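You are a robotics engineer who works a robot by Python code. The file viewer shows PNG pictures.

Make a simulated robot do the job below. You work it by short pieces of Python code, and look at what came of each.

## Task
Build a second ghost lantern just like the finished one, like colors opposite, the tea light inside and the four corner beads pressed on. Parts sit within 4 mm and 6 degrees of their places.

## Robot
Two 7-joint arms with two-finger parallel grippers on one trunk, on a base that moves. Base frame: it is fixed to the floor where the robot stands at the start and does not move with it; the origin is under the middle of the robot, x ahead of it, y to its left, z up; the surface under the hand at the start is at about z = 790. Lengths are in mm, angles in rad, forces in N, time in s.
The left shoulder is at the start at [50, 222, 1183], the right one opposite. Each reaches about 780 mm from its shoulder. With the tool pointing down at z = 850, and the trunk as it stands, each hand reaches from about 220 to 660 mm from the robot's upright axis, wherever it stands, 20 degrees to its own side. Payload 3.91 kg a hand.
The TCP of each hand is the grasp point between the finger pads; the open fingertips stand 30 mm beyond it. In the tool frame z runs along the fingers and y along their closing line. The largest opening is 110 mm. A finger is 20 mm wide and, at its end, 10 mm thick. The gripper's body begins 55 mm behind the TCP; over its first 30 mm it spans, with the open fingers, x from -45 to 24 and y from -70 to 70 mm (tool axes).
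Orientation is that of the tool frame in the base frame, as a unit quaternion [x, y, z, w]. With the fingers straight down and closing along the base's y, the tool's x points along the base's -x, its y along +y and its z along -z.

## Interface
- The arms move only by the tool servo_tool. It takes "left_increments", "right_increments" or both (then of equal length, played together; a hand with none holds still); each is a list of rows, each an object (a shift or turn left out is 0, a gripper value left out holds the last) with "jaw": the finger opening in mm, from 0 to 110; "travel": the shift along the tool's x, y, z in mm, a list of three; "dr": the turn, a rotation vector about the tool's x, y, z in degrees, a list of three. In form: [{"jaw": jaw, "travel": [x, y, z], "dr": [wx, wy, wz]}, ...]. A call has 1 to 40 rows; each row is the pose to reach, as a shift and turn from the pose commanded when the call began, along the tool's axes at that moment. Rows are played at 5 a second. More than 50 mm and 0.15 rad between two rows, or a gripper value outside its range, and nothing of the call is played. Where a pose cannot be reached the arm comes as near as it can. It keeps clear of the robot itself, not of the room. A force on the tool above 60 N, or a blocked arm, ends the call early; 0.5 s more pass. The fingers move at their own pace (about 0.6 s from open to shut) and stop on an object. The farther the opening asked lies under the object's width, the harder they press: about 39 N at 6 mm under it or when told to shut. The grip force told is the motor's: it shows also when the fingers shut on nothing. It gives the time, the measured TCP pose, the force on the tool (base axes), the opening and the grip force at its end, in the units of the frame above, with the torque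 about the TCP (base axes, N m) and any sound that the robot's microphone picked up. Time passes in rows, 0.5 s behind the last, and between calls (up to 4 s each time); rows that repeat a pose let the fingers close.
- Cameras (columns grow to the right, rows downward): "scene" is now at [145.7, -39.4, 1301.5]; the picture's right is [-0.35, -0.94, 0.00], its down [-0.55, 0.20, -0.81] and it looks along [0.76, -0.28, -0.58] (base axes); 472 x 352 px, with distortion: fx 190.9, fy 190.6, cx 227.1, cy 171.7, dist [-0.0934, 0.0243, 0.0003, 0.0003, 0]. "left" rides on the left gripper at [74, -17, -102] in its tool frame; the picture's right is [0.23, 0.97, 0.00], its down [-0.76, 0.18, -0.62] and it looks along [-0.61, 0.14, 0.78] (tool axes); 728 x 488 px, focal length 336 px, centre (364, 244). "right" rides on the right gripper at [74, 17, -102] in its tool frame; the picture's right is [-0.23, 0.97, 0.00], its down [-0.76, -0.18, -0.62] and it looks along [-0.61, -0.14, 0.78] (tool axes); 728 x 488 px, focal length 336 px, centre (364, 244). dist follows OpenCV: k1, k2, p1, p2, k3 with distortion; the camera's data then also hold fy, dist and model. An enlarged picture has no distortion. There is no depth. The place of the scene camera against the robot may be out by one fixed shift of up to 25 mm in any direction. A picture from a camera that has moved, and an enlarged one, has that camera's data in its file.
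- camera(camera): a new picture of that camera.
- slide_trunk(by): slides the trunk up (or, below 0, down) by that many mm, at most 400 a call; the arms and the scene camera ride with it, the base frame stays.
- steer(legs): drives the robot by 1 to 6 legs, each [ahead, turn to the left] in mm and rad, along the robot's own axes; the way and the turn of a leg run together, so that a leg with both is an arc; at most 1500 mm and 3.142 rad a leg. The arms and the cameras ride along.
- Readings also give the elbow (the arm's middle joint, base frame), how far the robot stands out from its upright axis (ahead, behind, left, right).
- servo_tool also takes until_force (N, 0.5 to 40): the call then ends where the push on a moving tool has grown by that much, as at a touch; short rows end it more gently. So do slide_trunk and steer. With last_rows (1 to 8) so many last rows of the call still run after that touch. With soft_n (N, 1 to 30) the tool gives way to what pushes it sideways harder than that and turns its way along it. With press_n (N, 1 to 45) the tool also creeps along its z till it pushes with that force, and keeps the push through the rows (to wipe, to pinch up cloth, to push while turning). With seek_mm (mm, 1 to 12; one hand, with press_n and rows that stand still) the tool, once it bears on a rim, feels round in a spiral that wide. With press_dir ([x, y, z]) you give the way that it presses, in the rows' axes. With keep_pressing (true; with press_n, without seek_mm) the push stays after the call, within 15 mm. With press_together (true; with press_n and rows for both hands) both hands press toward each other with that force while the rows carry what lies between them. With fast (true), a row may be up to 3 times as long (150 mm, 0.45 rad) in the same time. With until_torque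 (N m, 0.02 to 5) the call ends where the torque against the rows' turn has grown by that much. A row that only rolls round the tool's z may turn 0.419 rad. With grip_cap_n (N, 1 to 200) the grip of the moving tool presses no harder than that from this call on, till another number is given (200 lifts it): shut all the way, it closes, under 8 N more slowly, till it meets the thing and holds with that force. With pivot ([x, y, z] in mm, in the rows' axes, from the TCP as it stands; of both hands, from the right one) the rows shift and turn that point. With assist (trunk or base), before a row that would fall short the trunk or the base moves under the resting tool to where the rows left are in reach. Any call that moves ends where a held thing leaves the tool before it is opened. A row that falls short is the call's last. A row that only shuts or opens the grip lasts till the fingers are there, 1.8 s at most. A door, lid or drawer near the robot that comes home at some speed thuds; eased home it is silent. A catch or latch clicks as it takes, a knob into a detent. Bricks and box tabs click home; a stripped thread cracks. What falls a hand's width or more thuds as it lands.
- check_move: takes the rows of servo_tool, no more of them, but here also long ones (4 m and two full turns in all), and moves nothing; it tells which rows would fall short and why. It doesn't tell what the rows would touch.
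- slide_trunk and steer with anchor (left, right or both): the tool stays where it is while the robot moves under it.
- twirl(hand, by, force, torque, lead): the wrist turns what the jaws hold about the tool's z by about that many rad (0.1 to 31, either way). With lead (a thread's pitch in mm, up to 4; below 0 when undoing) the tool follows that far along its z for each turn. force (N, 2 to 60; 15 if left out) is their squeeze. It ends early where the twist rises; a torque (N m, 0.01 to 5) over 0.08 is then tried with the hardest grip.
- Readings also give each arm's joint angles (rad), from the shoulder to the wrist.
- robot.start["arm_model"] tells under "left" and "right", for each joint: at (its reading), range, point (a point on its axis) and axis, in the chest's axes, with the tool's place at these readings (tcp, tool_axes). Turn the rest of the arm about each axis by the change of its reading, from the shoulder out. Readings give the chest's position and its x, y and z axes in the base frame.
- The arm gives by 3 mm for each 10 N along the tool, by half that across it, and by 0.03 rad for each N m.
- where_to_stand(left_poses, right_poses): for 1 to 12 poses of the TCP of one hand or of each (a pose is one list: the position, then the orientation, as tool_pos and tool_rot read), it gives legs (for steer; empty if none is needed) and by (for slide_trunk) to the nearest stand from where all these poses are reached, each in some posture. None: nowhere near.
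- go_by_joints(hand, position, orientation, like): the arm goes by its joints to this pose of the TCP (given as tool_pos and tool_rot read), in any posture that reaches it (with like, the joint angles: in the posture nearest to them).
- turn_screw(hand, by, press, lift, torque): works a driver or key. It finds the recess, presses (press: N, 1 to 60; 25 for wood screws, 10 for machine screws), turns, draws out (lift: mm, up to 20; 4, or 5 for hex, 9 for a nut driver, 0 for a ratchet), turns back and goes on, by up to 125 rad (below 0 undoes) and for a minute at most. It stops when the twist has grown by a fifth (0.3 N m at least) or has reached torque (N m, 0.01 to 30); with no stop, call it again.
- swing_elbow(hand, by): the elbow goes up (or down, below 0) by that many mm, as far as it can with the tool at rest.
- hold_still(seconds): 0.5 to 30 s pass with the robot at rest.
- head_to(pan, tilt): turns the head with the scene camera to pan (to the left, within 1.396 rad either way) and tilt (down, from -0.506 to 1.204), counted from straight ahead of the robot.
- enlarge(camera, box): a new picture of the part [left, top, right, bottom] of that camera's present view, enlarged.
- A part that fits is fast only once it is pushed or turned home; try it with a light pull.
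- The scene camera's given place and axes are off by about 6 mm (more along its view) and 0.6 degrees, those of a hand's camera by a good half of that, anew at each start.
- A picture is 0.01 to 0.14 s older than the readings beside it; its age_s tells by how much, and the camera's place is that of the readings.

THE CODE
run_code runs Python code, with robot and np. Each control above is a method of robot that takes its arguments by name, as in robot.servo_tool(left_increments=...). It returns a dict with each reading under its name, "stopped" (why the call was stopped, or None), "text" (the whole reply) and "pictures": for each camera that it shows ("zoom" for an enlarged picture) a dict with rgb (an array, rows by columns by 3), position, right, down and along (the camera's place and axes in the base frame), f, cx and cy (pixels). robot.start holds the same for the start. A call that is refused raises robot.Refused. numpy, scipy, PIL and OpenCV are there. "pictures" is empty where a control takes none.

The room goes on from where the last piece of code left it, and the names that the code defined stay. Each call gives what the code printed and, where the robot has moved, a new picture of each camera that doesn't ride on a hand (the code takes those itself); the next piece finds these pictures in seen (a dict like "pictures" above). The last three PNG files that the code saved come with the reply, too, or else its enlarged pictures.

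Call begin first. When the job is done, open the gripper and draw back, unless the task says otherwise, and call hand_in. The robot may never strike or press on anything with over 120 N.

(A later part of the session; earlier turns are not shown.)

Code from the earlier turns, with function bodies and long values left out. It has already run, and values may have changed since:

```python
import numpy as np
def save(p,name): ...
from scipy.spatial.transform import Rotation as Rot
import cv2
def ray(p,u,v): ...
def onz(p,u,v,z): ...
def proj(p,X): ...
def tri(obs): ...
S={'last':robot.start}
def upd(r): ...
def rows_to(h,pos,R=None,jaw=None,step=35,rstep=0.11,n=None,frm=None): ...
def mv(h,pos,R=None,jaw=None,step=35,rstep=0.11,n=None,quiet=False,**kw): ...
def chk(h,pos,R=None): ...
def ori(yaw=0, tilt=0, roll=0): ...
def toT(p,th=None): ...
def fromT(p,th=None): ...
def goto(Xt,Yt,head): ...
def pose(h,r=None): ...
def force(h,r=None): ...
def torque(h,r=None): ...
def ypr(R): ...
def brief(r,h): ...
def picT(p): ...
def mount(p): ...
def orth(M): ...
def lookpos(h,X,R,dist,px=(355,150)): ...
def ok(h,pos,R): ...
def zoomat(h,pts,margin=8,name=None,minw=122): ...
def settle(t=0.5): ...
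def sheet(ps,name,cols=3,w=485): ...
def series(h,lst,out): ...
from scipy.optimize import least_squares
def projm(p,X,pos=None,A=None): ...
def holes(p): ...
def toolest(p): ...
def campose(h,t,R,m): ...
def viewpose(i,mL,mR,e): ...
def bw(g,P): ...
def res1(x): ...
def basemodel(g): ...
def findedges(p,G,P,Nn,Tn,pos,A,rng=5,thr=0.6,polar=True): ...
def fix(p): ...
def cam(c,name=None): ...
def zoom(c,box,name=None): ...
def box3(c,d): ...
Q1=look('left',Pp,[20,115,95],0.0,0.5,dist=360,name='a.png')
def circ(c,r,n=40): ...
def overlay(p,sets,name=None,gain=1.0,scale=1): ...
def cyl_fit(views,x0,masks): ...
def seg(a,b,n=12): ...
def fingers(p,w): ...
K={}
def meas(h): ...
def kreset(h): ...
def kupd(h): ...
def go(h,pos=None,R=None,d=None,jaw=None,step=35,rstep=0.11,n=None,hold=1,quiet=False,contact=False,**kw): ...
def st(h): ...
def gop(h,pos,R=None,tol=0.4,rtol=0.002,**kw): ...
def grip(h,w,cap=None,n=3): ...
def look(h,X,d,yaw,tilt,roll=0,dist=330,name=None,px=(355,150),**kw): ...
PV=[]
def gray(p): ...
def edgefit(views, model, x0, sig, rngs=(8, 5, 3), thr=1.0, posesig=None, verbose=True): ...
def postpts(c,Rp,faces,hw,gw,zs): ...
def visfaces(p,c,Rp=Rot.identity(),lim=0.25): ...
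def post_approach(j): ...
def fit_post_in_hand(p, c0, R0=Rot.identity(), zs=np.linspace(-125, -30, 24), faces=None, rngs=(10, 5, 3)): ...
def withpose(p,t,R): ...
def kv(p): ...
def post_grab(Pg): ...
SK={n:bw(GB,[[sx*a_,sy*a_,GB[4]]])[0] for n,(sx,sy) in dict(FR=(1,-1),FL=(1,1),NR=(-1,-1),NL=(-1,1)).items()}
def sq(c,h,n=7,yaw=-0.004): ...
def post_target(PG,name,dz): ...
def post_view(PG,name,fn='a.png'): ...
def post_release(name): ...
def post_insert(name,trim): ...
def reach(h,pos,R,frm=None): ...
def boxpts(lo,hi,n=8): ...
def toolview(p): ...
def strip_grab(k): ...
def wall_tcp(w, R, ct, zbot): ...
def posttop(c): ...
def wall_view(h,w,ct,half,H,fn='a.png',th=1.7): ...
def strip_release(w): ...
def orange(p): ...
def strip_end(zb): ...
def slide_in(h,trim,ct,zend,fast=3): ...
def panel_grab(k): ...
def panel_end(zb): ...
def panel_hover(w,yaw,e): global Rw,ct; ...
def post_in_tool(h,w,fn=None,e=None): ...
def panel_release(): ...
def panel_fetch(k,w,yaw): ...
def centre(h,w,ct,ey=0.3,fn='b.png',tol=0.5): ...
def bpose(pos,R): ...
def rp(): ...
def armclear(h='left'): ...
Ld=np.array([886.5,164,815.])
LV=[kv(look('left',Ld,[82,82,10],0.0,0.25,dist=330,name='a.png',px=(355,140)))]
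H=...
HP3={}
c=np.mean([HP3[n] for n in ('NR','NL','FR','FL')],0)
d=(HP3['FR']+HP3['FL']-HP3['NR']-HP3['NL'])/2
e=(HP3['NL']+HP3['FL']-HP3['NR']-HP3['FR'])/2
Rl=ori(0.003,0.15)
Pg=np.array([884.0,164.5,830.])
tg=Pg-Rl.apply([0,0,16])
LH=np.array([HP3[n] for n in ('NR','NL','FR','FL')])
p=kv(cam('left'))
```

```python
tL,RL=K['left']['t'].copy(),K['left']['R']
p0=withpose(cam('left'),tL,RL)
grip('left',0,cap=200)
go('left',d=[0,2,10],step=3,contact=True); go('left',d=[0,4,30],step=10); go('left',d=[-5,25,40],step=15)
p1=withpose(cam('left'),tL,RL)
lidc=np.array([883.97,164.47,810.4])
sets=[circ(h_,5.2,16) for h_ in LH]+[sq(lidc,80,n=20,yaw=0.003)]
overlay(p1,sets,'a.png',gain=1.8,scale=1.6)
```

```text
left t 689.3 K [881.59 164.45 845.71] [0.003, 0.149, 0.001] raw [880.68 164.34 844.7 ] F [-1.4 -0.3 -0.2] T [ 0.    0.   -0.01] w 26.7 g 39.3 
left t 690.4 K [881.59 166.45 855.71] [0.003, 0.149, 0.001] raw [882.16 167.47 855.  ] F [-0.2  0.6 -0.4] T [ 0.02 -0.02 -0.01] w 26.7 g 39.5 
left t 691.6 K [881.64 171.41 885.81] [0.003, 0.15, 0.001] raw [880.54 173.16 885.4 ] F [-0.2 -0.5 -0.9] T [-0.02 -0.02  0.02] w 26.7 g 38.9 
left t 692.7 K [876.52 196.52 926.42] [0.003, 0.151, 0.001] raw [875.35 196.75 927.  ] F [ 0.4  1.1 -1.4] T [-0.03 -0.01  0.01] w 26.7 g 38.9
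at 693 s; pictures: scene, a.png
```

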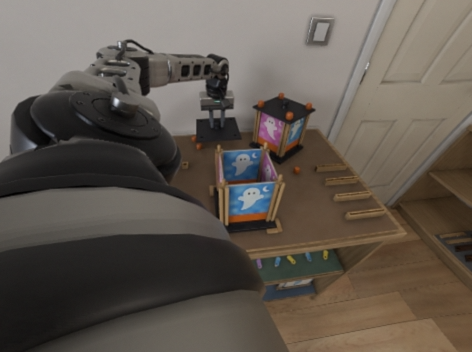

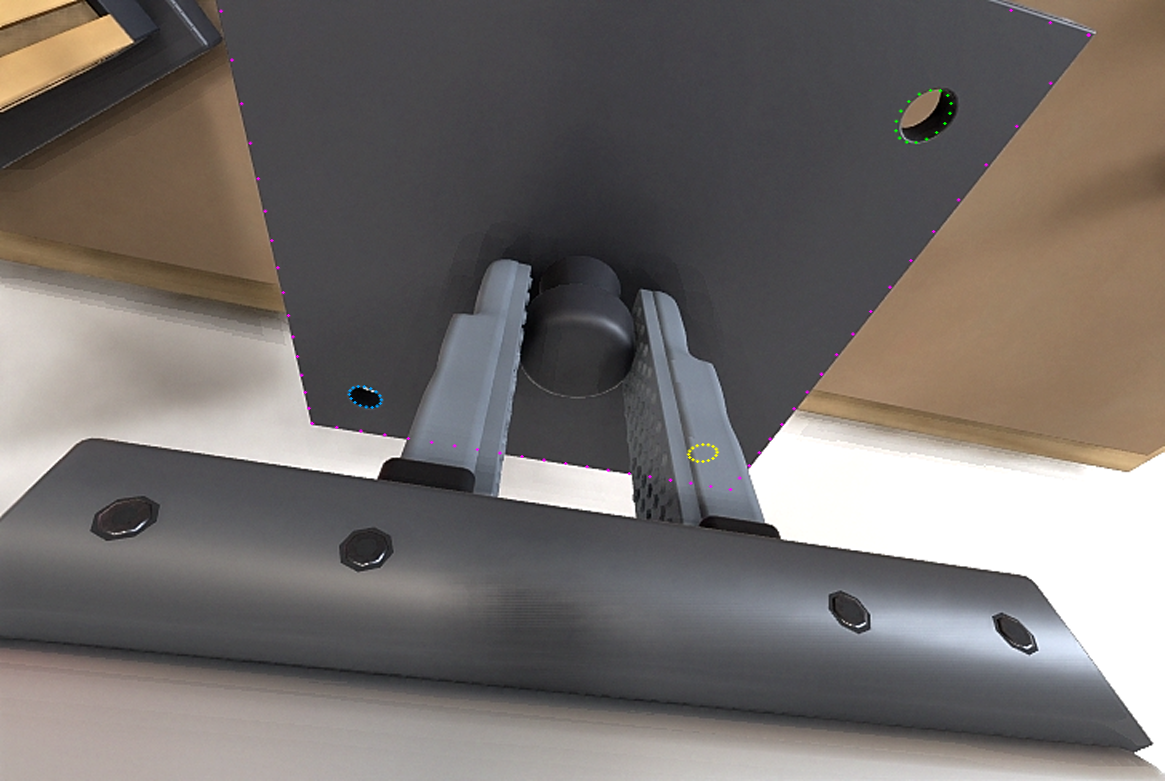

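```python
def lidmodel(x,p):
    P=np.r_[seg([-65,80,0],[30,80,0],14),seg([-10,-80,0],[70,-80,0],14),seg([80,-75,0],[80,-52,0],5),seg([80,-8,0],[80,25,0],6)]
    Nn=np.r_[[[0,1.,0]]*14,[[0,-1.,0]]*14,[[1.,0,0]]*11]; Tn=np.r_[[[1.,0,0]]*28,[[0,1.,0]]*11]
    an=np.linspace(2.2,5.2,8); n=np.c_[np.cos(an),np.sin(an),0*an]
    P=np.r_[P,np.array([-60.2,60.2,0])+5.2*n]; Nn=np.r_[Nn,-n]; Tn=np.r_[Tn,np.c_[-n[:,1],n[:,0],0*an]]
    Rr=Rot.from_rotvec(x[3:6]); return lidc+x[:3]+Rr.apply(P),Rr.apply(Nn),Rr.apply(Tn)
p1=withpose(cam('left'),tL,RL)
xl=edgefit([p1],lidmodel,[0,0,0,0,0,0.003],[1,1,.5,.01,.01,.01],rngs=(4,3,2))
go('left',[850,200,1070],quiet=True); go('left',[720,200,1090],quiet=True); armclear()
Rl2=ori(0.003-0.004-xl[5],0.15)
go('left',[640,60,1110],Rl2,hold=3); armclear()
p=kv(cam('left')); overlay(p,[circ([s[0],s[1],986],2.6,12) for s in SK.values()],'a.png',gain=1.3,scale=1.6)
```

```text
fit [-0.484, 0.092, 0.973, -0.001, 0.002, 0.003] res 0.09 good 0.94 
shoulder [ 340.  312. 1168.] elbow [ 595.  464. 1202.] wrist [ 690.  203. 1277.] axis to lantern 229
left t 697.5 K [ 639.98   57.47 1111.66] [-0.005, 0.15, -0.004] raw [ 639.23   58.15 1112.1 ] F [-0.4 -0.7 -1.8] T [-0.01  0.01  0.01] w 26.7 g 39.6 
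shoulder [ 339.  312. 1178.] elbow [ 642.  321. 1181.] wrist [ 611.   59. 1300.] axis to lantern 200
at 698 s; pictures: scene, a.png
```

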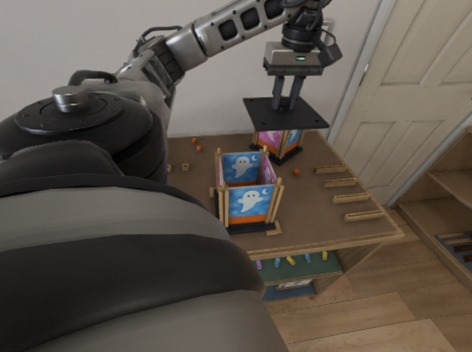

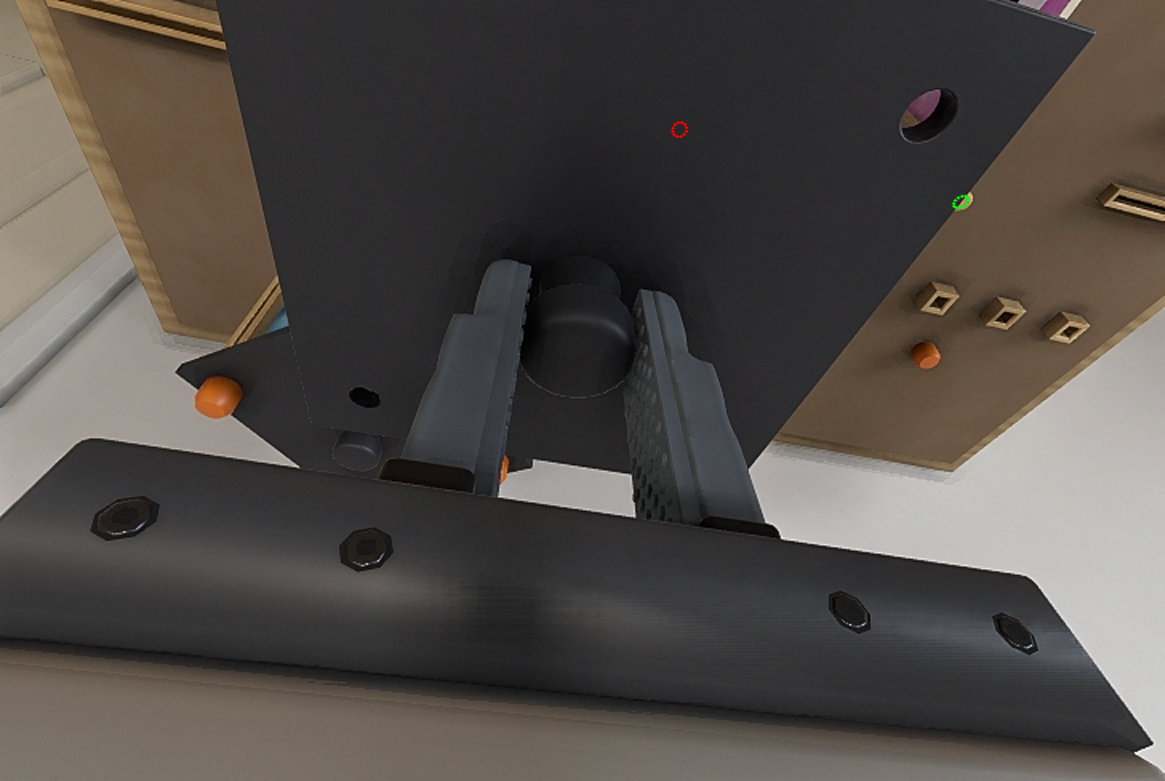

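```python
lid_t=RL.inv().apply(lidc+xl[:3]*[1,1,0.5]-tL)   # lid top centre in the tool frame
def lid_tcp(c,ztop): return np.array([c[0],c[1],ztop])-Rl2.apply(lid_t)
go('left',lid_tcp([567.1,105],1040),Rl2,quiet=True)
gop('left',lid_tcp([567.1,105],1004),Rl2,step=12); armclear()
ZP=[]
for n in ('NL','FL'):
    s=SK[n]; ZP.append(kv(zoomat('left',box3([s[0],s[1],977],np.array([14,14,12])),margin=2,minw=70)))
sheet([overlay(z,[circ([SK[n][0],SK[n][1],986],2.6,12),posttop(SK[n])]) for z,n in zip(ZP,('NL','FL'))],'a.png',cols=2,w=728)
```

```text
left t 701.6 K [ 565.04  104.76 1038.48] [-0.004, 0.149, 0.001] raw [ 564.99  104.56 1036.8 ] F [ 0.7  0.6 -2.3] T [-0.01 -0.01  0.01] w 26.7 g 39.2 
shoulder [ 339.  312. 1178.] elbow [ 632.  372. 1181.] wrist [ 537.  104. 1225.] axis to lantern 201
at 702 s; pictures: scene, a.png
```

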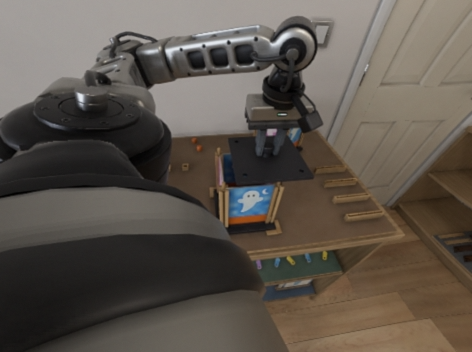

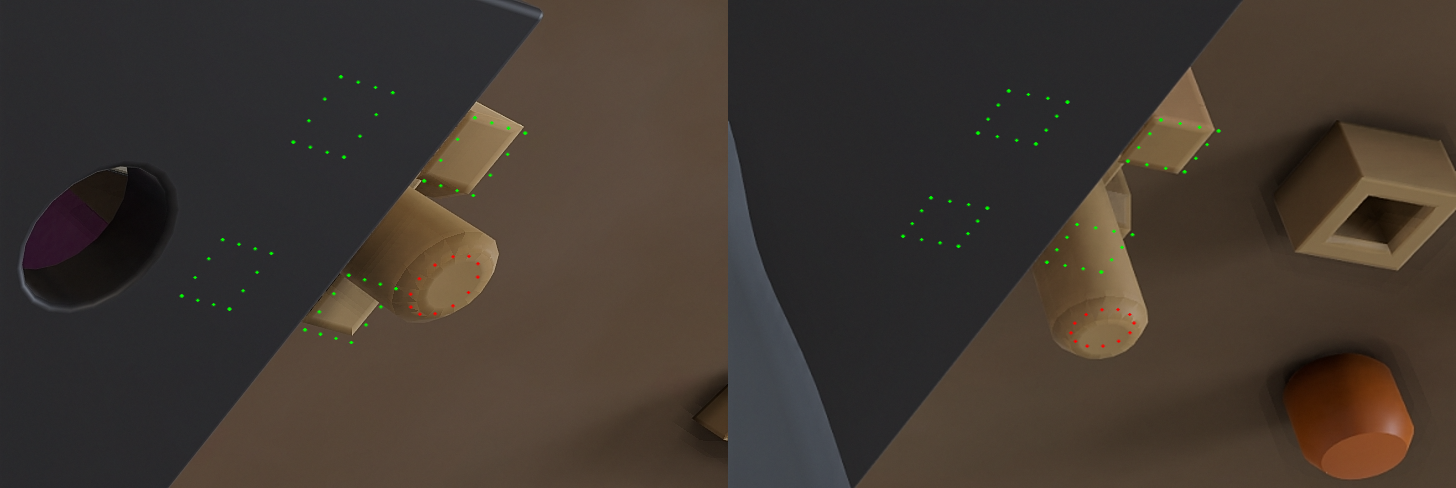

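```python
gop('left',lid_tcp([567.0,149.3],1003),Rl2,step=12)
gop('left',lid_tcp([567.0,149.3],998),Rl2,step=3)
def lidview(fn):
    s=SK['NL']; z=kv(zoomat('left',box3([s[0],s[1],988],np.array([10,10,10])),margin=2,minw=60)); k=K['left']
    c=k['t']+k['R'].apply(lid_t); print('lid top centre',c)
    overlay(z,[circ([s[0],s[1],987.5],2.6,16),circ(c+Rot.from_euler('z',-0.004).apply([-60.2,60.2,0]),5.2,24),circ(c+Rot.from_euler('z',-0.004).apply([-60.2,60.2,-8]),5.2,24)],fn,gain=1.8)
lidview('a.png')
```

```text
left t 704.3 K [ 564.84  149.24 1037.98] [-0.002, 0.151, -0.001] raw [ 563.4   150.26 1037.9 ] F [ 0.  -0.4 -1.1] T [0.03 0.01 0.  ] w 26.7 g 39.7 
left t 705.5 K [ 565.27  149.44 1032.76] [-0.004, 0.148, -0.0] raw [ 565.72  150.07 1032.9 ] F [-0.3 -0.2 -1.1] T [-0.04  0.02  0.04] w 26.7 g 39.1 
lid top centre [567.16 149.49 997.94]
at 706 s; pictures: scene, a.png
```

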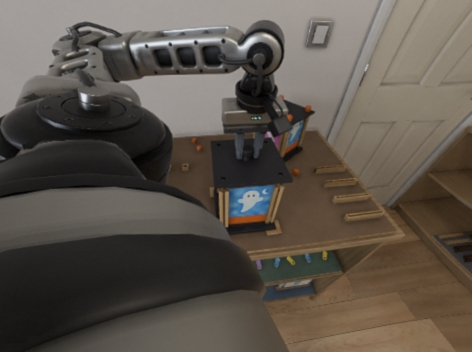

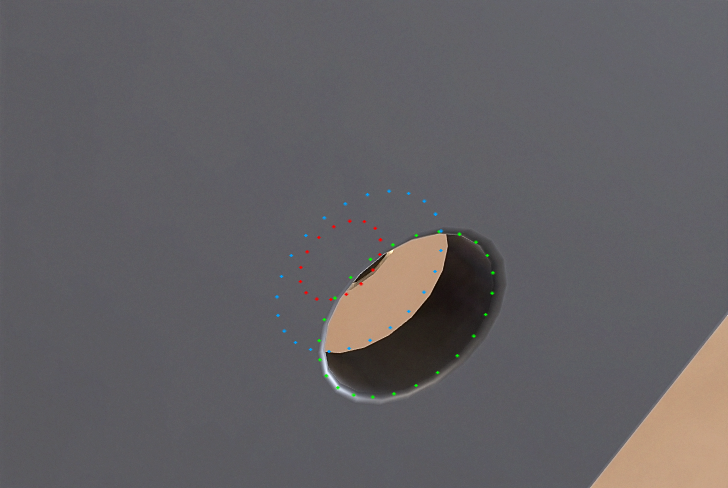

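```python
go('left',d=[0,0,-10],step=1,until_force=4); lidview('a.png')
if not S['last']['stopped']:
    go('left',d=[0,0,-17],step=1.5,until_force=5); lidview('b.png')
```

```text
left t 708.2 K [ 565.34  149.48 1022.63] [-0.005, 0.147, -0.001] raw [ 565.08  150.05 1021.9 ] F [-0.1 -0.1 -1.7] T [0.01 0.01 0.03] w 26.7 g 38.9 
lid top centre [567.2  149.52 987.81]
left t 710.9 K [ 565.88  150.23 1011.9 ] [-0.006, 0.147, 0.001] raw [ 565.69  150.7  1011.8 ] F [ 0.7  0.8 -0.5] T [-0.01 -0.03 -0.03] w 26.7 g 38.6 stopped in row 11 (left hand): the force on the tool changed by as much as was asked; the commanded pose now lies on the row's line, as far along as the tool got
lid top centre [567.72 150.34 977.08]
at 711 s; pictures: scene, a.png, b.png
```

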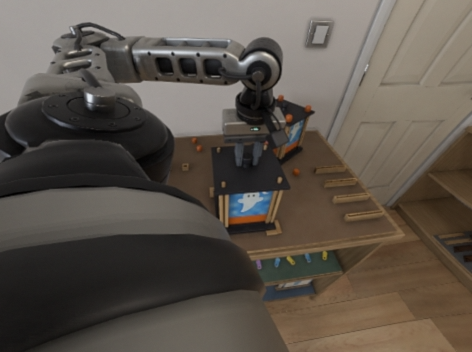

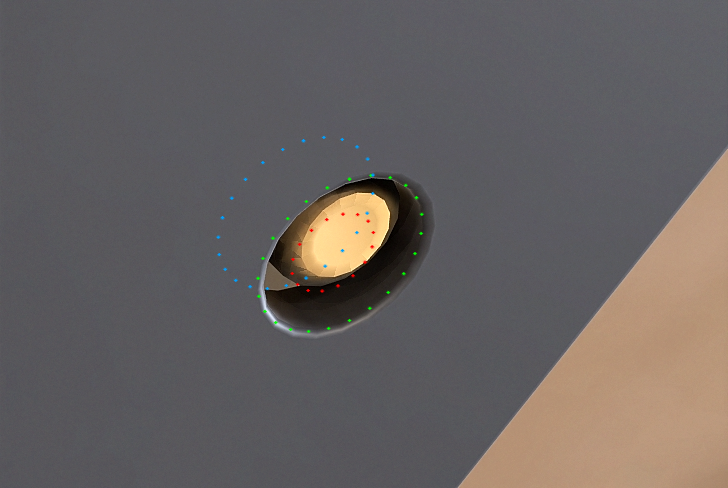

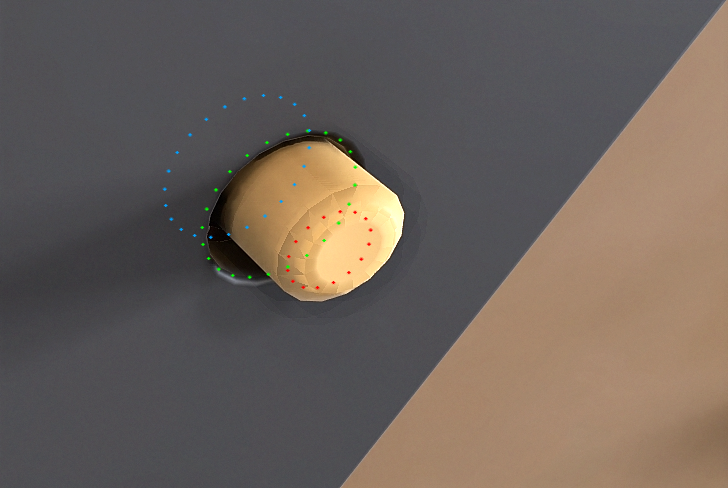

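```python
go('left',d=[0,0,-4],n=2,hold=2,contact=True); go('left',d=[0,0,4],n=2,hold=1,contact=True)
grip('left',60); go('left',d=[0,0,40],step=12,quiet=True); go('left',[567,160,1110],jaw=110,quiet=True)
PW=[]
for yaw,tilt,dist in [(0,0.15,300),(0.9,-0.1,300),(-0.6,-0.25,300)]:
    try: PW.append(kv(look('left',[567,149,985],[68,68,5],yaw,tilt,dist=dist,px=(355,140))))
    except RuntimeError as e: print(e)
sheet([overlay(p,[circ([s[0],s[1],987.5],2.6,8) for s in SK.values()],gain=1.5) for p in PW],'a.png',cols=2,w=728)
```

```text
left t 711.7 K [ 565.88  150.23 1007.9 ] [-0.006, 0.147, 0.001] raw [ 565.73  150.61 1011.7 ] F [-0.1 -0.1 11.2] T [ 0.13  0.01 -0.09] w 26.7 g 38.9 
left t 713.0 K [ 565.88  150.23 1011.9 ] [-0.006, 0.147, 0.001] raw [ 566.21  150.47 1011.8 ] F [-0.6  0.1  1.3] T [ 0.05 -0.02 -0.02] w 26.7 g 38.8 
left t 714.4 K [ 565.88  150.23 1011.9 ] [-0.006, 0.147, 0.001] raw [ 566.08  150.53 1011.8 ] F [-1.   0.1 -0.9] T [ 0.02 -0.02  0.02] w 59.9 g 0.0 
left t 719.3 K [ 507.16  149.73 1155.32] [0.001, 0.149, -0.001] raw [ 507.01  150.08 1154.2 ] F [ 0.6  0.2 -0.3] T [-0.01  0.02  0.02] w 109.8 g 0.0 
left t 721.9 K [ 557.04  135.28 1165.67] [0.902, -0.096, 0.002] raw [ 556.79  135.25 1165.7 ] F [-0.3  0.4  1. ] T [ 0.01  0.   -0.02] w 109.8 g 0.0 
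left t 725.1 K [ 576.36  143.15 1164.76] [-0.603, -0.249, 0.001] raw [ 575.7   143.48 1164.2 ] F [0.3 0.8 0.2] T [ 0.03 -0.04  0.01] w 109.8 g 0.1
at 725 s; pictures: scene, a.png
```

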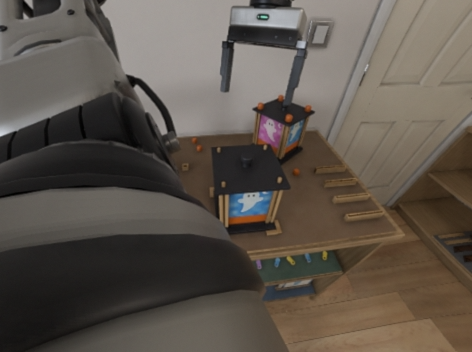

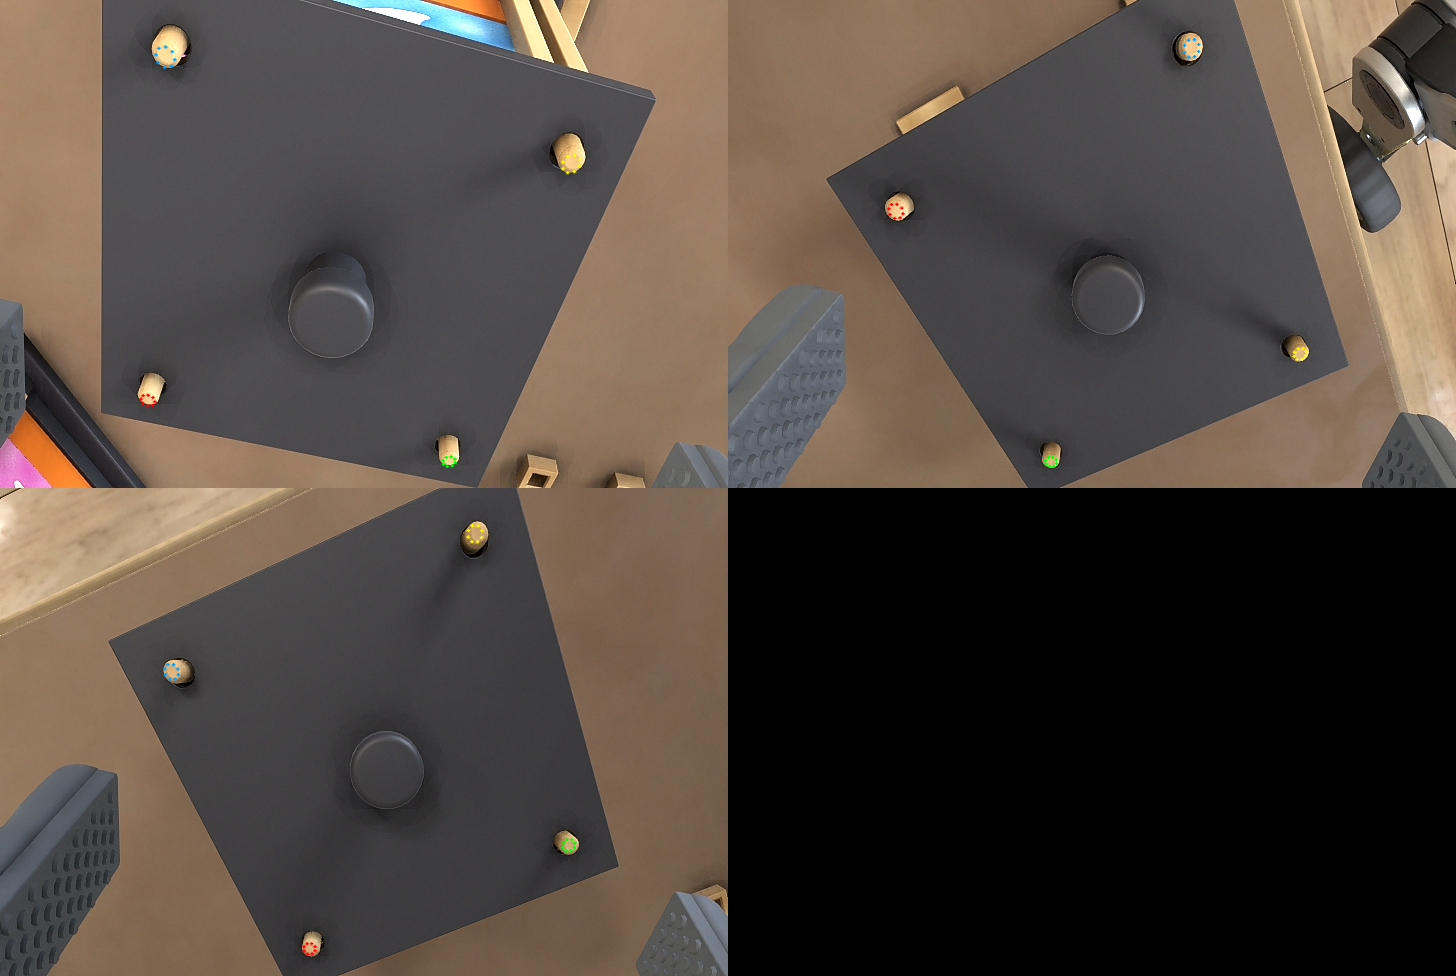

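```python
def bead_mask(p):
    a=p['rgb'].astype(float); m=((a[...,0]-a[...,2])/(a.sum(2)+10)>0.36)|(((a[...,0]-a[...,2])/(a.sum(2)+10)>0.27)&(a[...,0]>150)&(a[...,1]/(a[...,0]+1)<0.66))
    return cv2.morphologyEx(m.astype(np.uint8),cv2.MORPH_OPEN,np.ones((3,3)))
Rb=ori(0,0.15)
B={1:np.array([876.9,273.05,811.5]),2:np.array([935.2,294.5,811.5]),3:np.array([825.5,421.9,811.5]),4:np.array([696.5,-65.6,811.5])}
go('left',[760,270,1090],Rb,jaw=46,quiet=True)
tg=B[1]-Rb.apply([0,0,25])
go('left',tg+[-8,0,100],Rb,quiet=True); gop('left',tg+[-3,0,35],Rb,step=15); armclear()
z=kv(zoomat('left',box3(B[1],np.array([14,14,14])),margin=2,minw=50))
overlay(z,[circ(B[1],11.5,24),circ(B[1]+[0,0,9],8.5,24),circ(B[1]-[0,0,9],8.5,24)],'a.png')
```

```text
left t 731.7 K [870.35 273.18 871.15] [0.0, 0.15, -0.001] raw [870.95 273.89 871.2 ] F [-0.4  0.2  0.2] T [ 0.04 -0.05 -0.02] w 46.4 g 0.1 
shoulder [ 340.  313. 1180.] elbow [ 623.  404. 1193.] wrist [ 843.  274. 1059.] axis to lantern 183
at 732 s; pictures: scene, a.png
```

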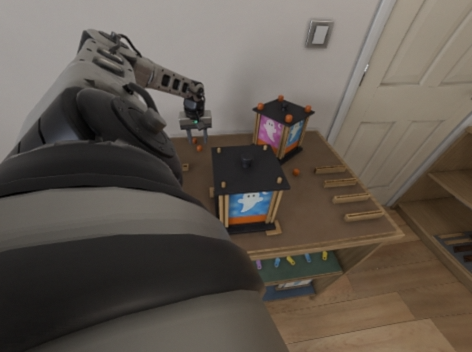

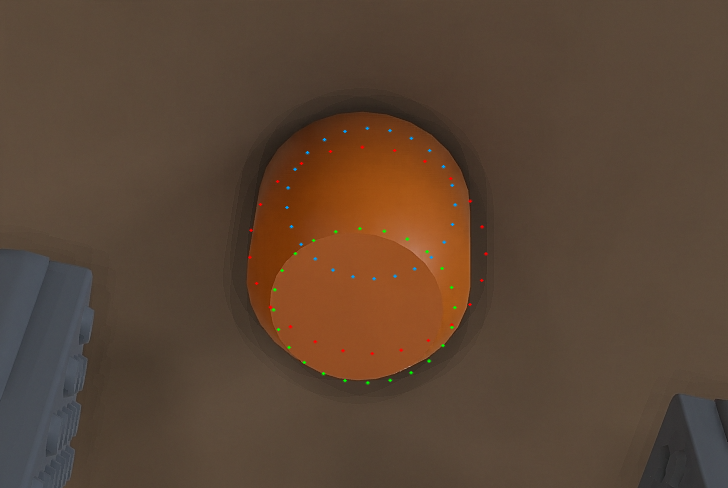

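```python
an=np.linspace(0,2*np.pi,48,endpoint=False); DD=np.c_[np.cos(an),np.sin(an)]
def bead_pts(c,sh,Rq=Rot.identity()):
    r1,h1,r2,h2=sh; return np.array(c)+Rq.apply(np.concatenate([circ([0,0,s*h],r,60) for s in (-1,1) for r,h in ((r1,h1),(r2,h2))]))
def bead_contour(p,c):
    m=bead_mask(p); n,lab=cv2.connectedComponents(m); u,v=projm(p,np.array(c))[0]; l=lab[int(v),int(u)]
    assert l>0
    return max(cv2.findContours((lab==l).astype(np.uint8),cv2.RETR_EXTERNAL,cv2.CHAIN_APPROX_NONE)[0],key=len)[:,0].astype(float)
cc=bead_contour(z,B[1])
def f(x): return (projm(z,bead_pts([x[0],x[1],812.5],[x[2],x[3],x[4],10]))@DD.T).max(0)-(cc@DD.T).max(0)-0.5
s=least_squares(f,[877,273,10.7,6,8],loss='soft_l1'); print(s.x,np.abs(s.fun).mean()); SH=[s.x[2],s.x[3],s.x[4],10]
def bead_fit(p,c,use=None,Rq=Rot.identity()):
    cc=bead_contour(p,c); use=np.ones(len(DD),bool) if use is None else use
    def f(x): return ((projm(p,bead_pts([x[0],x[1],c[2]],SH,Rq))@DD.T).max(0)-(cc@DD.T).max(0)-0.5)[use]
    s=least_squares(f,c[:2],loss='soft_l1'); print('bead',s.x,'res',np.abs(s.fun).mean().round(2)); return np.r_[s.x,c[2]]
def bead_grab(h,c,R):
    c=np.array([c[0],c[1],812.5]); tg=c-R.apply([0,0,24])
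    gop(h,tg+[0,0,6],R,step=10); gop(h,tg,R,step=3)
    t0,R0=K[h]['t'].copy(),K[h]['R']
    za=withpose(zoomat(h,box3(c,np.array([16,16,14])),margin=2,minw=50),t0,R0); ca=bead_fit(za,c)
    box=za
    grip(h,0,cap=200); go(h,d=[0,0,12],step=4,contact=True,quiet=True); go(h,d=[0,0,50],step=15)
    cw=K[h]['t']+K[h]['R'].apply(R0.inv().apply(c-t0))
    zb=withpose(zoomat(h,box3(cw,np.array([16,16,14])),margin=2,minw=50),t0,R0); cb=bead_fit(zb,c,use=np.abs(DD[:,1])>0.6)
    sheet([overlay(q,[bead_pts(c_,SH)[::3]]) for q,c_ in ((za,ca),(zb,cb))],'a.png',cols=2,w=728)
    bt=R0.inv().apply(cb-t0); print('bead in tool',bt); return bt
bt=bead_grab('left',s.x[:2],Rb)
```

```text
[875.53 272.19  10.27   6.77   7.48] 1.1991974617753756
left t 733.3 K [871.9  272.09 842.09] [-0.0, 0.151, 0.002] raw [871.   271.77 840.9 ] F [-0.1  0.1  0.9] T [0. 0. 0.] w 46.4 g 0.2 
left t 734.2 K [872.06 272.29 836.35] [-0.0, 0.15, 0.002] raw [871.11 272.89 836.6 ] F [ 0.6 -0.3 -0.7] T [-0.02  0.02 -0.01] w 46.4 g 0.0 
bead [875.32 271.86] res 1.84
left t 735.2 K [872.06 272.29 836.35] [-0.0, 0.15, 0.002] raw [871.11 272.89 836.4 ] F [ 0.5 -0.7 -1. ] T [ 0.03  0.01 -0.02] w 19.7 g 39.3 
left t 737.5 K [871.38 271.91 898.54] [0.0, 0.15, -0.0] raw [869.75 270.55 898.  ] F [ 0.8  1.  -0.2] T [-0.02 -0.01 -0.01] w 19.7 g 39.3 
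bead [875.28 272.37] res 27.45
bead in tool [ 0.38  0.05 24.06]
at 738 s; pictures: scene, a.png
```

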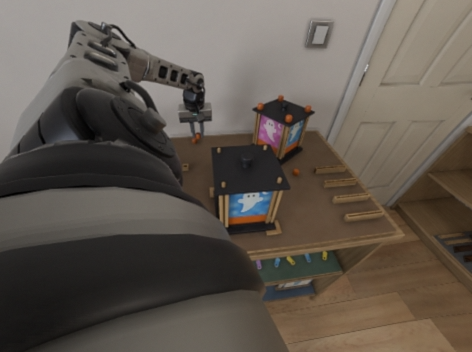

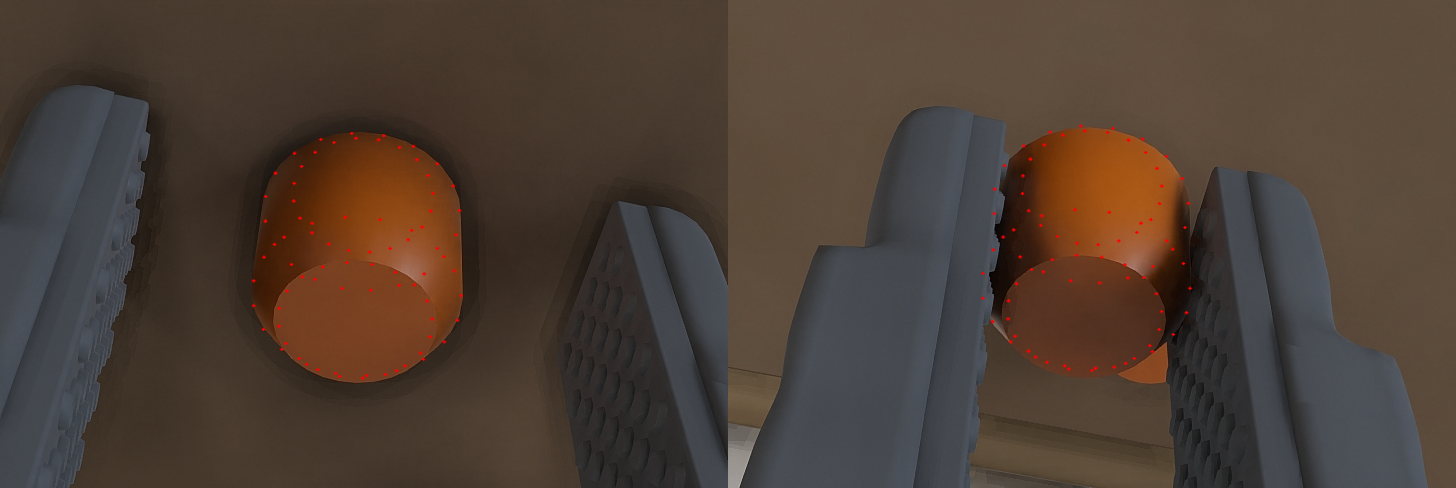

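```python
ZPIN=987.5; ZLID=977.3
def bead_tcp(n,R,bt,zbot): return np.array([SK[n][0],SK[n][1],zbot+10])-R.apply(bt)
def pin_view(h,n,bt,fn='a.png'):
    s=SK[n]; k=K[h]; c=k['t']+k['R'].apply(bt)
    z=kv(zoomat(h,box3([s[0],s[1],992],np.array([13,13,17])),margin=2,minw=50))
    overlay(z,[circ([s[0],s[1],ZPIN],2.6,16),circ([s[0],s[1],ZLID],4.0,20),circ([s[0],s[1],ZPIN-1.5],4.0,20),bead_pts(c,SH)[::4]],fn,gain=1.3,scale=1.5); print('bead centre',c,'pin',s[:2]); return z
go('left',[850,270,1070],quiet=True); go('left',bead_tcp('FR',Rb,bt,1030),Rb,quiet=True)
gop('left',bead_tcp('FR',Rb,bt,ZPIN+15),Rb,step=10); armclear()
z=pin_view('left','FR',bt)
```

```text
left t 744.1 K [ 624.02   88.8  1036.33] [0.0, 0.151, -0.001] raw [ 623.52   88.34 1036.1 ] F [-0.3  0.5  0.3] T [ 0.02  0.02 -0.03] w 19.7 g 39.0 
shoulder [ 340.  311. 1185.] elbow [ 633.  368. 1157.] wrist [ 594.   89. 1224.] axis to lantern 185
bead centre [ 627.27   88.82 1012.48] pin [627.04  88.88]
at 744 s; pictures: scene, a.png
```

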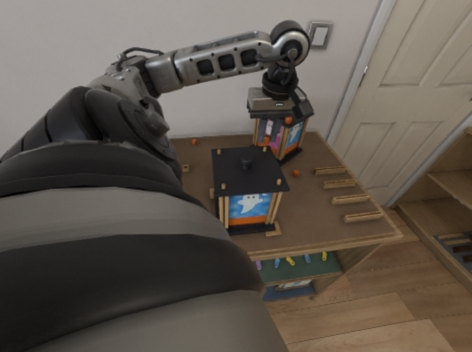

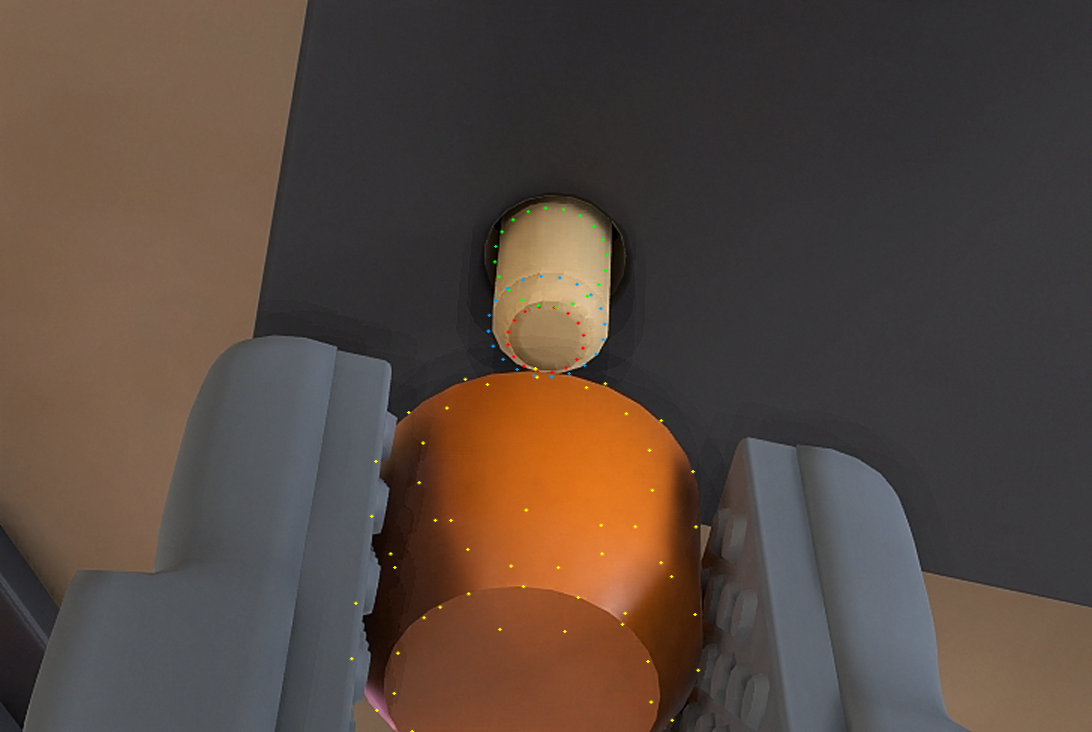

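```python
go('left',d=[-0.5,0.25,-12],step=3,hold=2); z=pin_view('left','FR',bt,'a.png')
go('left',d=[0,0,-16],step=1,until_force=4); z=pin_view('left','FR',bt,'b.png')
```

```text
left t 745.6 K [ 623.53   89.22 1024.18] [0.001, 0.151, -0.002] raw [ 623.24   89.95 1024.1 ] F [0.5 0.1 0.3] T [-0.02 -0.06  0.01] w 19.7 g 39.7 
bead centre [ 626.78   89.22 1000.33] pin [627.04  88.88]
left t 749.6 K [ 622.49   89.28 1010.7 ] [0.001, 0.153, -0.005] raw [ 622.26   89.15 1009.7 ] F [-0.4 -0.5  0.6] T [0.02 0.02 0.06] w 19.7 g 39.1 stopped in row 17 (left hand): the force on the tool changed by as much as was asked; the commanded pose now lies on the row's line, as far along as the tool got heard: snap
bead centre [625.76  89.22 986.86] pin [627.04  88.88]
at 750 s; pictures: scene, a.png, b.png
```

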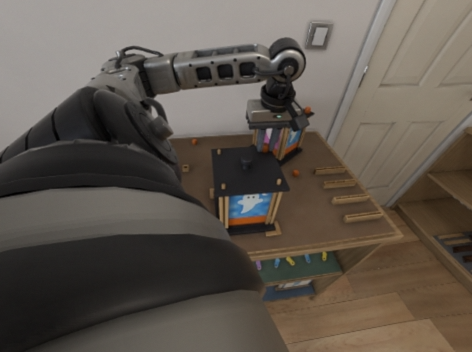

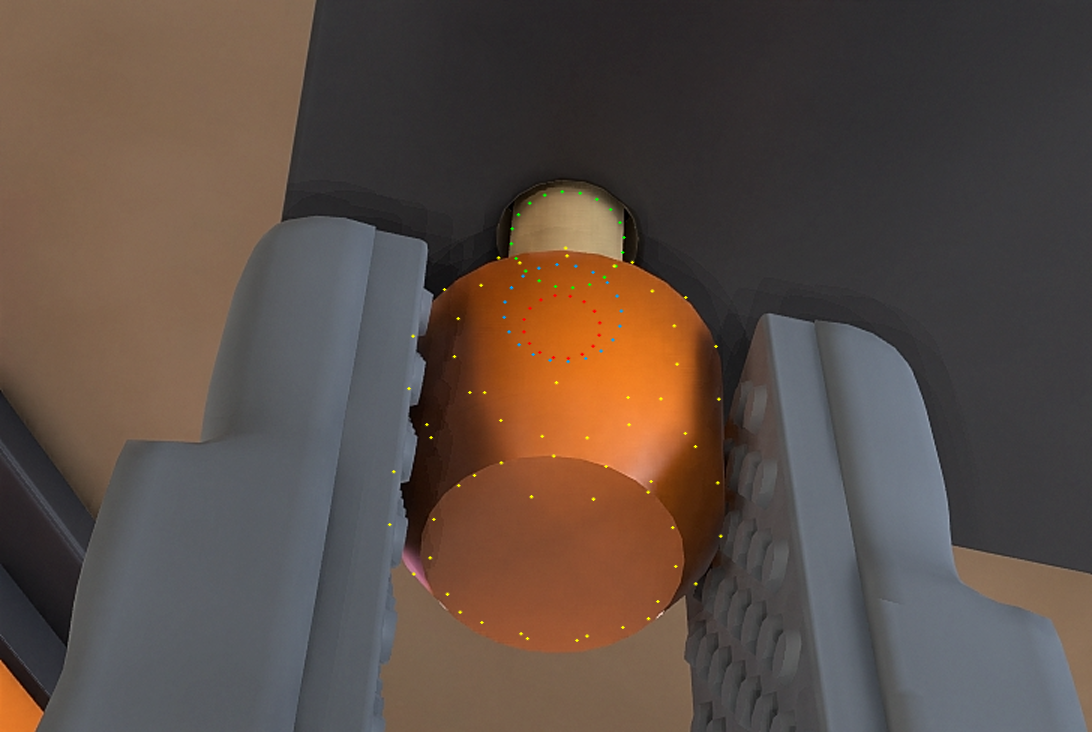

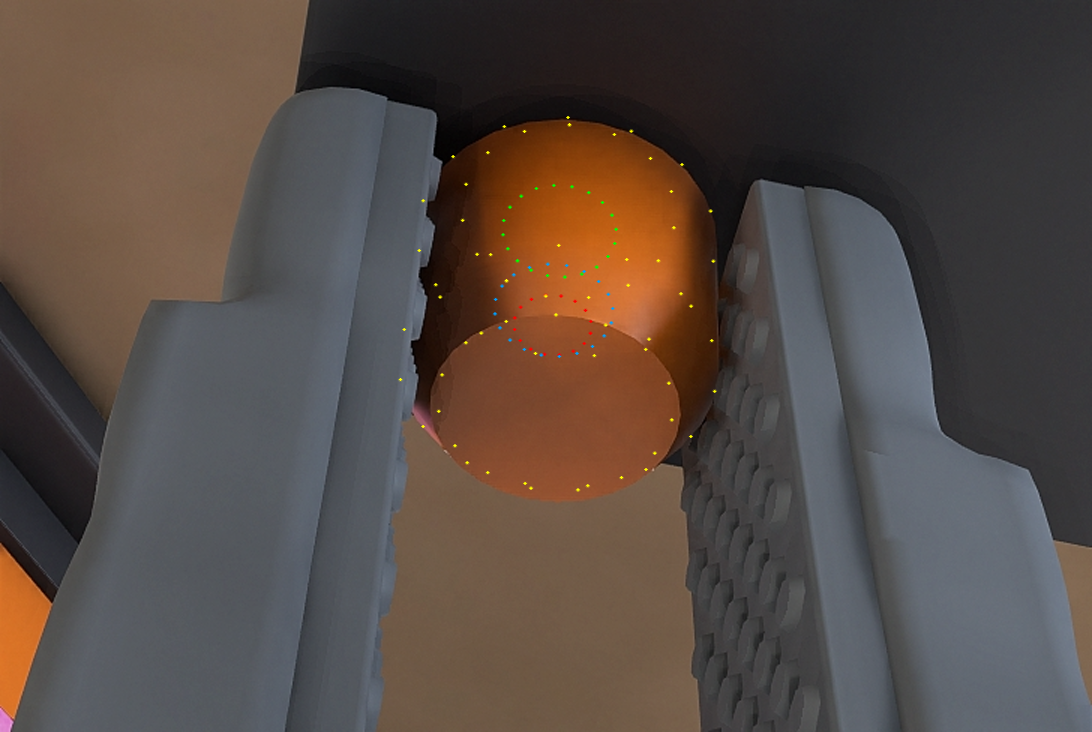

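```python
def bead_home(h):
    go(h,d=[0,0,-5],n=3,hold=2,contact=True); go(h,d=[0,0,5],n=2,hold=1,contact=True,quiet=True)
    go(h,d=[0,0,2],n=1,hold=3,contact=True); print('mean',S['last'].get(h+'_mean force'))
    go(h,d=[0,0,-2],n=1,hold=2,contact=True)
    grip(h,46); go(h,d=[0,0,30],step=10,quiet=True); go(h,d=[0,0,45],quiet=True)
bead_home('left')
z=kv(zoomat('left',box3([SK['FR'][0],SK['FR'][1],987],np.array([20,20,17])),margin=2,minw=50)); overlay(z,[bead_pts([SK['FR'][0],SK['FR'][1],987.3],SH)[::4]],'b.png',gain=1.3)
def bead_look(h,c,R):
    c=np.array([c[0],c[1],812.5]); tg=c-R.apply([0,0,24])
    go(h,tg+[-8,0,100],R,jaw=46,quiet=True); gop(h,tg+[-3,0,35],R,step=15); armclear(h)
    z=kv(zoomat(h,box3(c,np.array([14,14,14])),margin=2,minw=50)); return bead_fit(z,c)
Rb=ori(0,0.28)
go('left',[800,270,1070],Rb,quiet=True)
print(reach('left',B[2]-Rb.apply([0,0,24]),Rb))
c=bead_look('left',B[2],Rb); bt=bead_grab('left',c,Rb)
```

```text
left t 750.6 K [ 622.49   89.28 1005.7 ] [0.001, 0.153, -0.005] raw [ 622.29   89.05 1009.6 ] F [-0.5  1.1 11.1] T [0.11 0.05 0.01] w 19.7 g 39.1 
left t 752.2 K [ 622.49   89.28 1012.7 ] [0.001, 0.153, -0.005] raw [ 622.82   89.36 1011.6 ] F [-1.   0.1 -2.4] T [ 0.    0.02 -0.01] w 19.7 g 39.1 
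mean [0.06, 0.13, -1.21]
left t 753.3 K [ 622.49   89.28 1010.7 ] [0.001, 0.153, -0.005] raw [ 622.76   89.23 1011.7 ] F [-0.2  0.2 -1.5] T [-0.02 -0.03 -0.01] w 19.7 g 39.4 
left t 754.3 K [ 622.49   89.28 1010.7 ] [0.001, 0.153, -0.005] raw [ 623.34   90.52 1010.5 ] F [ 0.5 -0.5  0.3] T [-0.    0.01  0.02] w 45.8 g 0.0 
every row is in reach
left t 763.4 K [925.79 294.56 870.29] [0.001, 0.28, 0.0] raw [925.88 294.59 869.2 ] F [ 0.4 -0.3  0.6] T [-0.04  0.01  0.03] w 45.8 g 0.1 
shoulder [ 340.  312. 1186.] elbow [ 629.  390. 1174.] wrist [ 873.  294. 1052.] axis to lantern 191
bead [933.25 292.58] res 1.52
left t 765.0 K [926.54 292.55 841.68] [-0.001, 0.281, 0.0] raw [925.55 292.64 841.9 ] F [-0.5 -0.5  1.4] T [0.03 0.01 0.03] w 45.8 g 0.0 
left t 765.9 K [926.68 292.88 835.81] [-0.001, 0.28, 0.0] raw [926.87 294.22 836.  ] F [ 1.1  0.6 -0.4] T [-0.03 -0.03  0.03] w 45.8 g 0.1 
bead [932.98 292.78] res 2.34
left t 766.9 K [926.68 292.88 835.81] [-0.001, 0.28, 0.0] raw [925.31 293.84 835.5 ] F [-0.7 -0.2  0.6] T [-0.01  0.03  0.03] w 19.4 g 39.0 
left t 769.3 K [926.36 292.57 897.49] [0.0, 0.281, 0.001] raw [925.76 292.94 897.  ] F [ 0.4 -0.3 -0.5] T [0.01 0.04 0.07] w 19.4 g 39.4 
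bead [933.27 292.97] res 22.24
bead in tool [ 0.11  0.09 24.22]
at 769 s; pictures: scene, b.png, a.png
```

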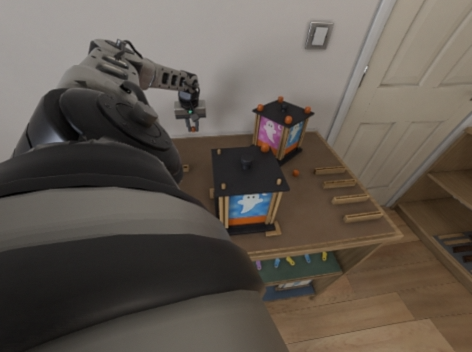

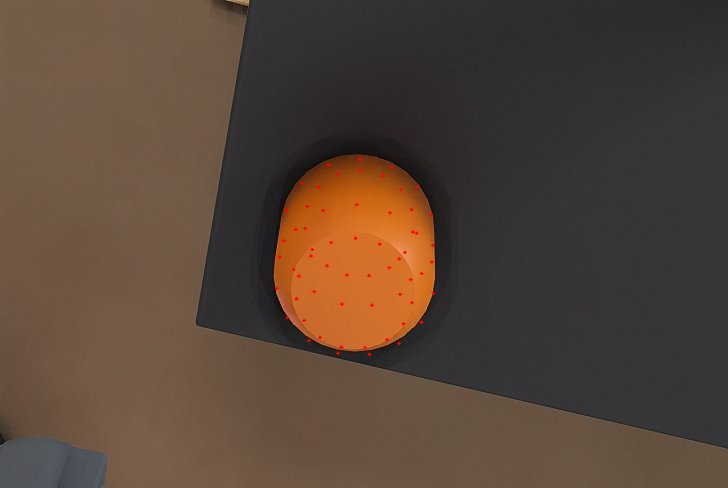

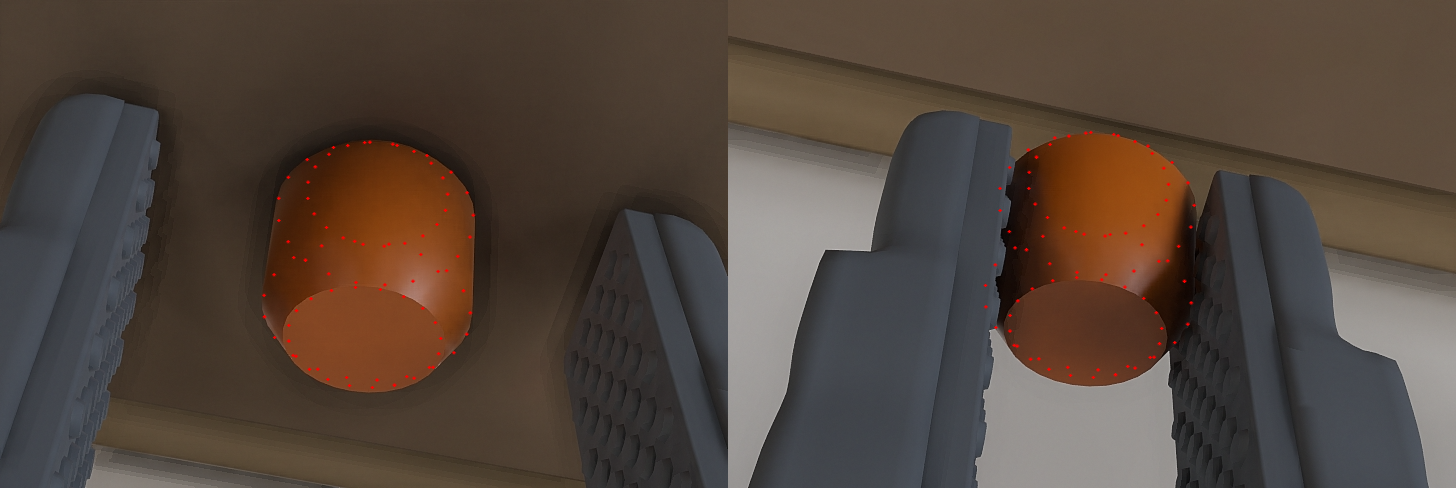

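```python
go('left',[880,280,1070],quiet=True); go('left',bead_tcp('FL',Rb,bt,1030),Rb,quiet=True)
gop('left',bead_tcp('FL',Rb,bt,ZPIN+12),Rb,step=10); armclear()
z=pin_view('left','FL',bt)
```

```text
left t 775.8 K [ 621.19  209.03 1033.01] [0.0, 0.281, 0.002] raw [ 621.54  209.07 1032.7 ] F [-1.1  0.7 -0.1] T [ 0.   -0.01  0.  ] w 19.4 g 39.1 
shoulder [ 340.  312. 1184.] elbow [ 560.  489. 1278.] wrist [ 569.  208. 1215.] axis to lantern 215
bead centre [ 627.8   209.15 1009.71] pin [627.5  209.14]
at 776 s; pictures: scene, a.png
```

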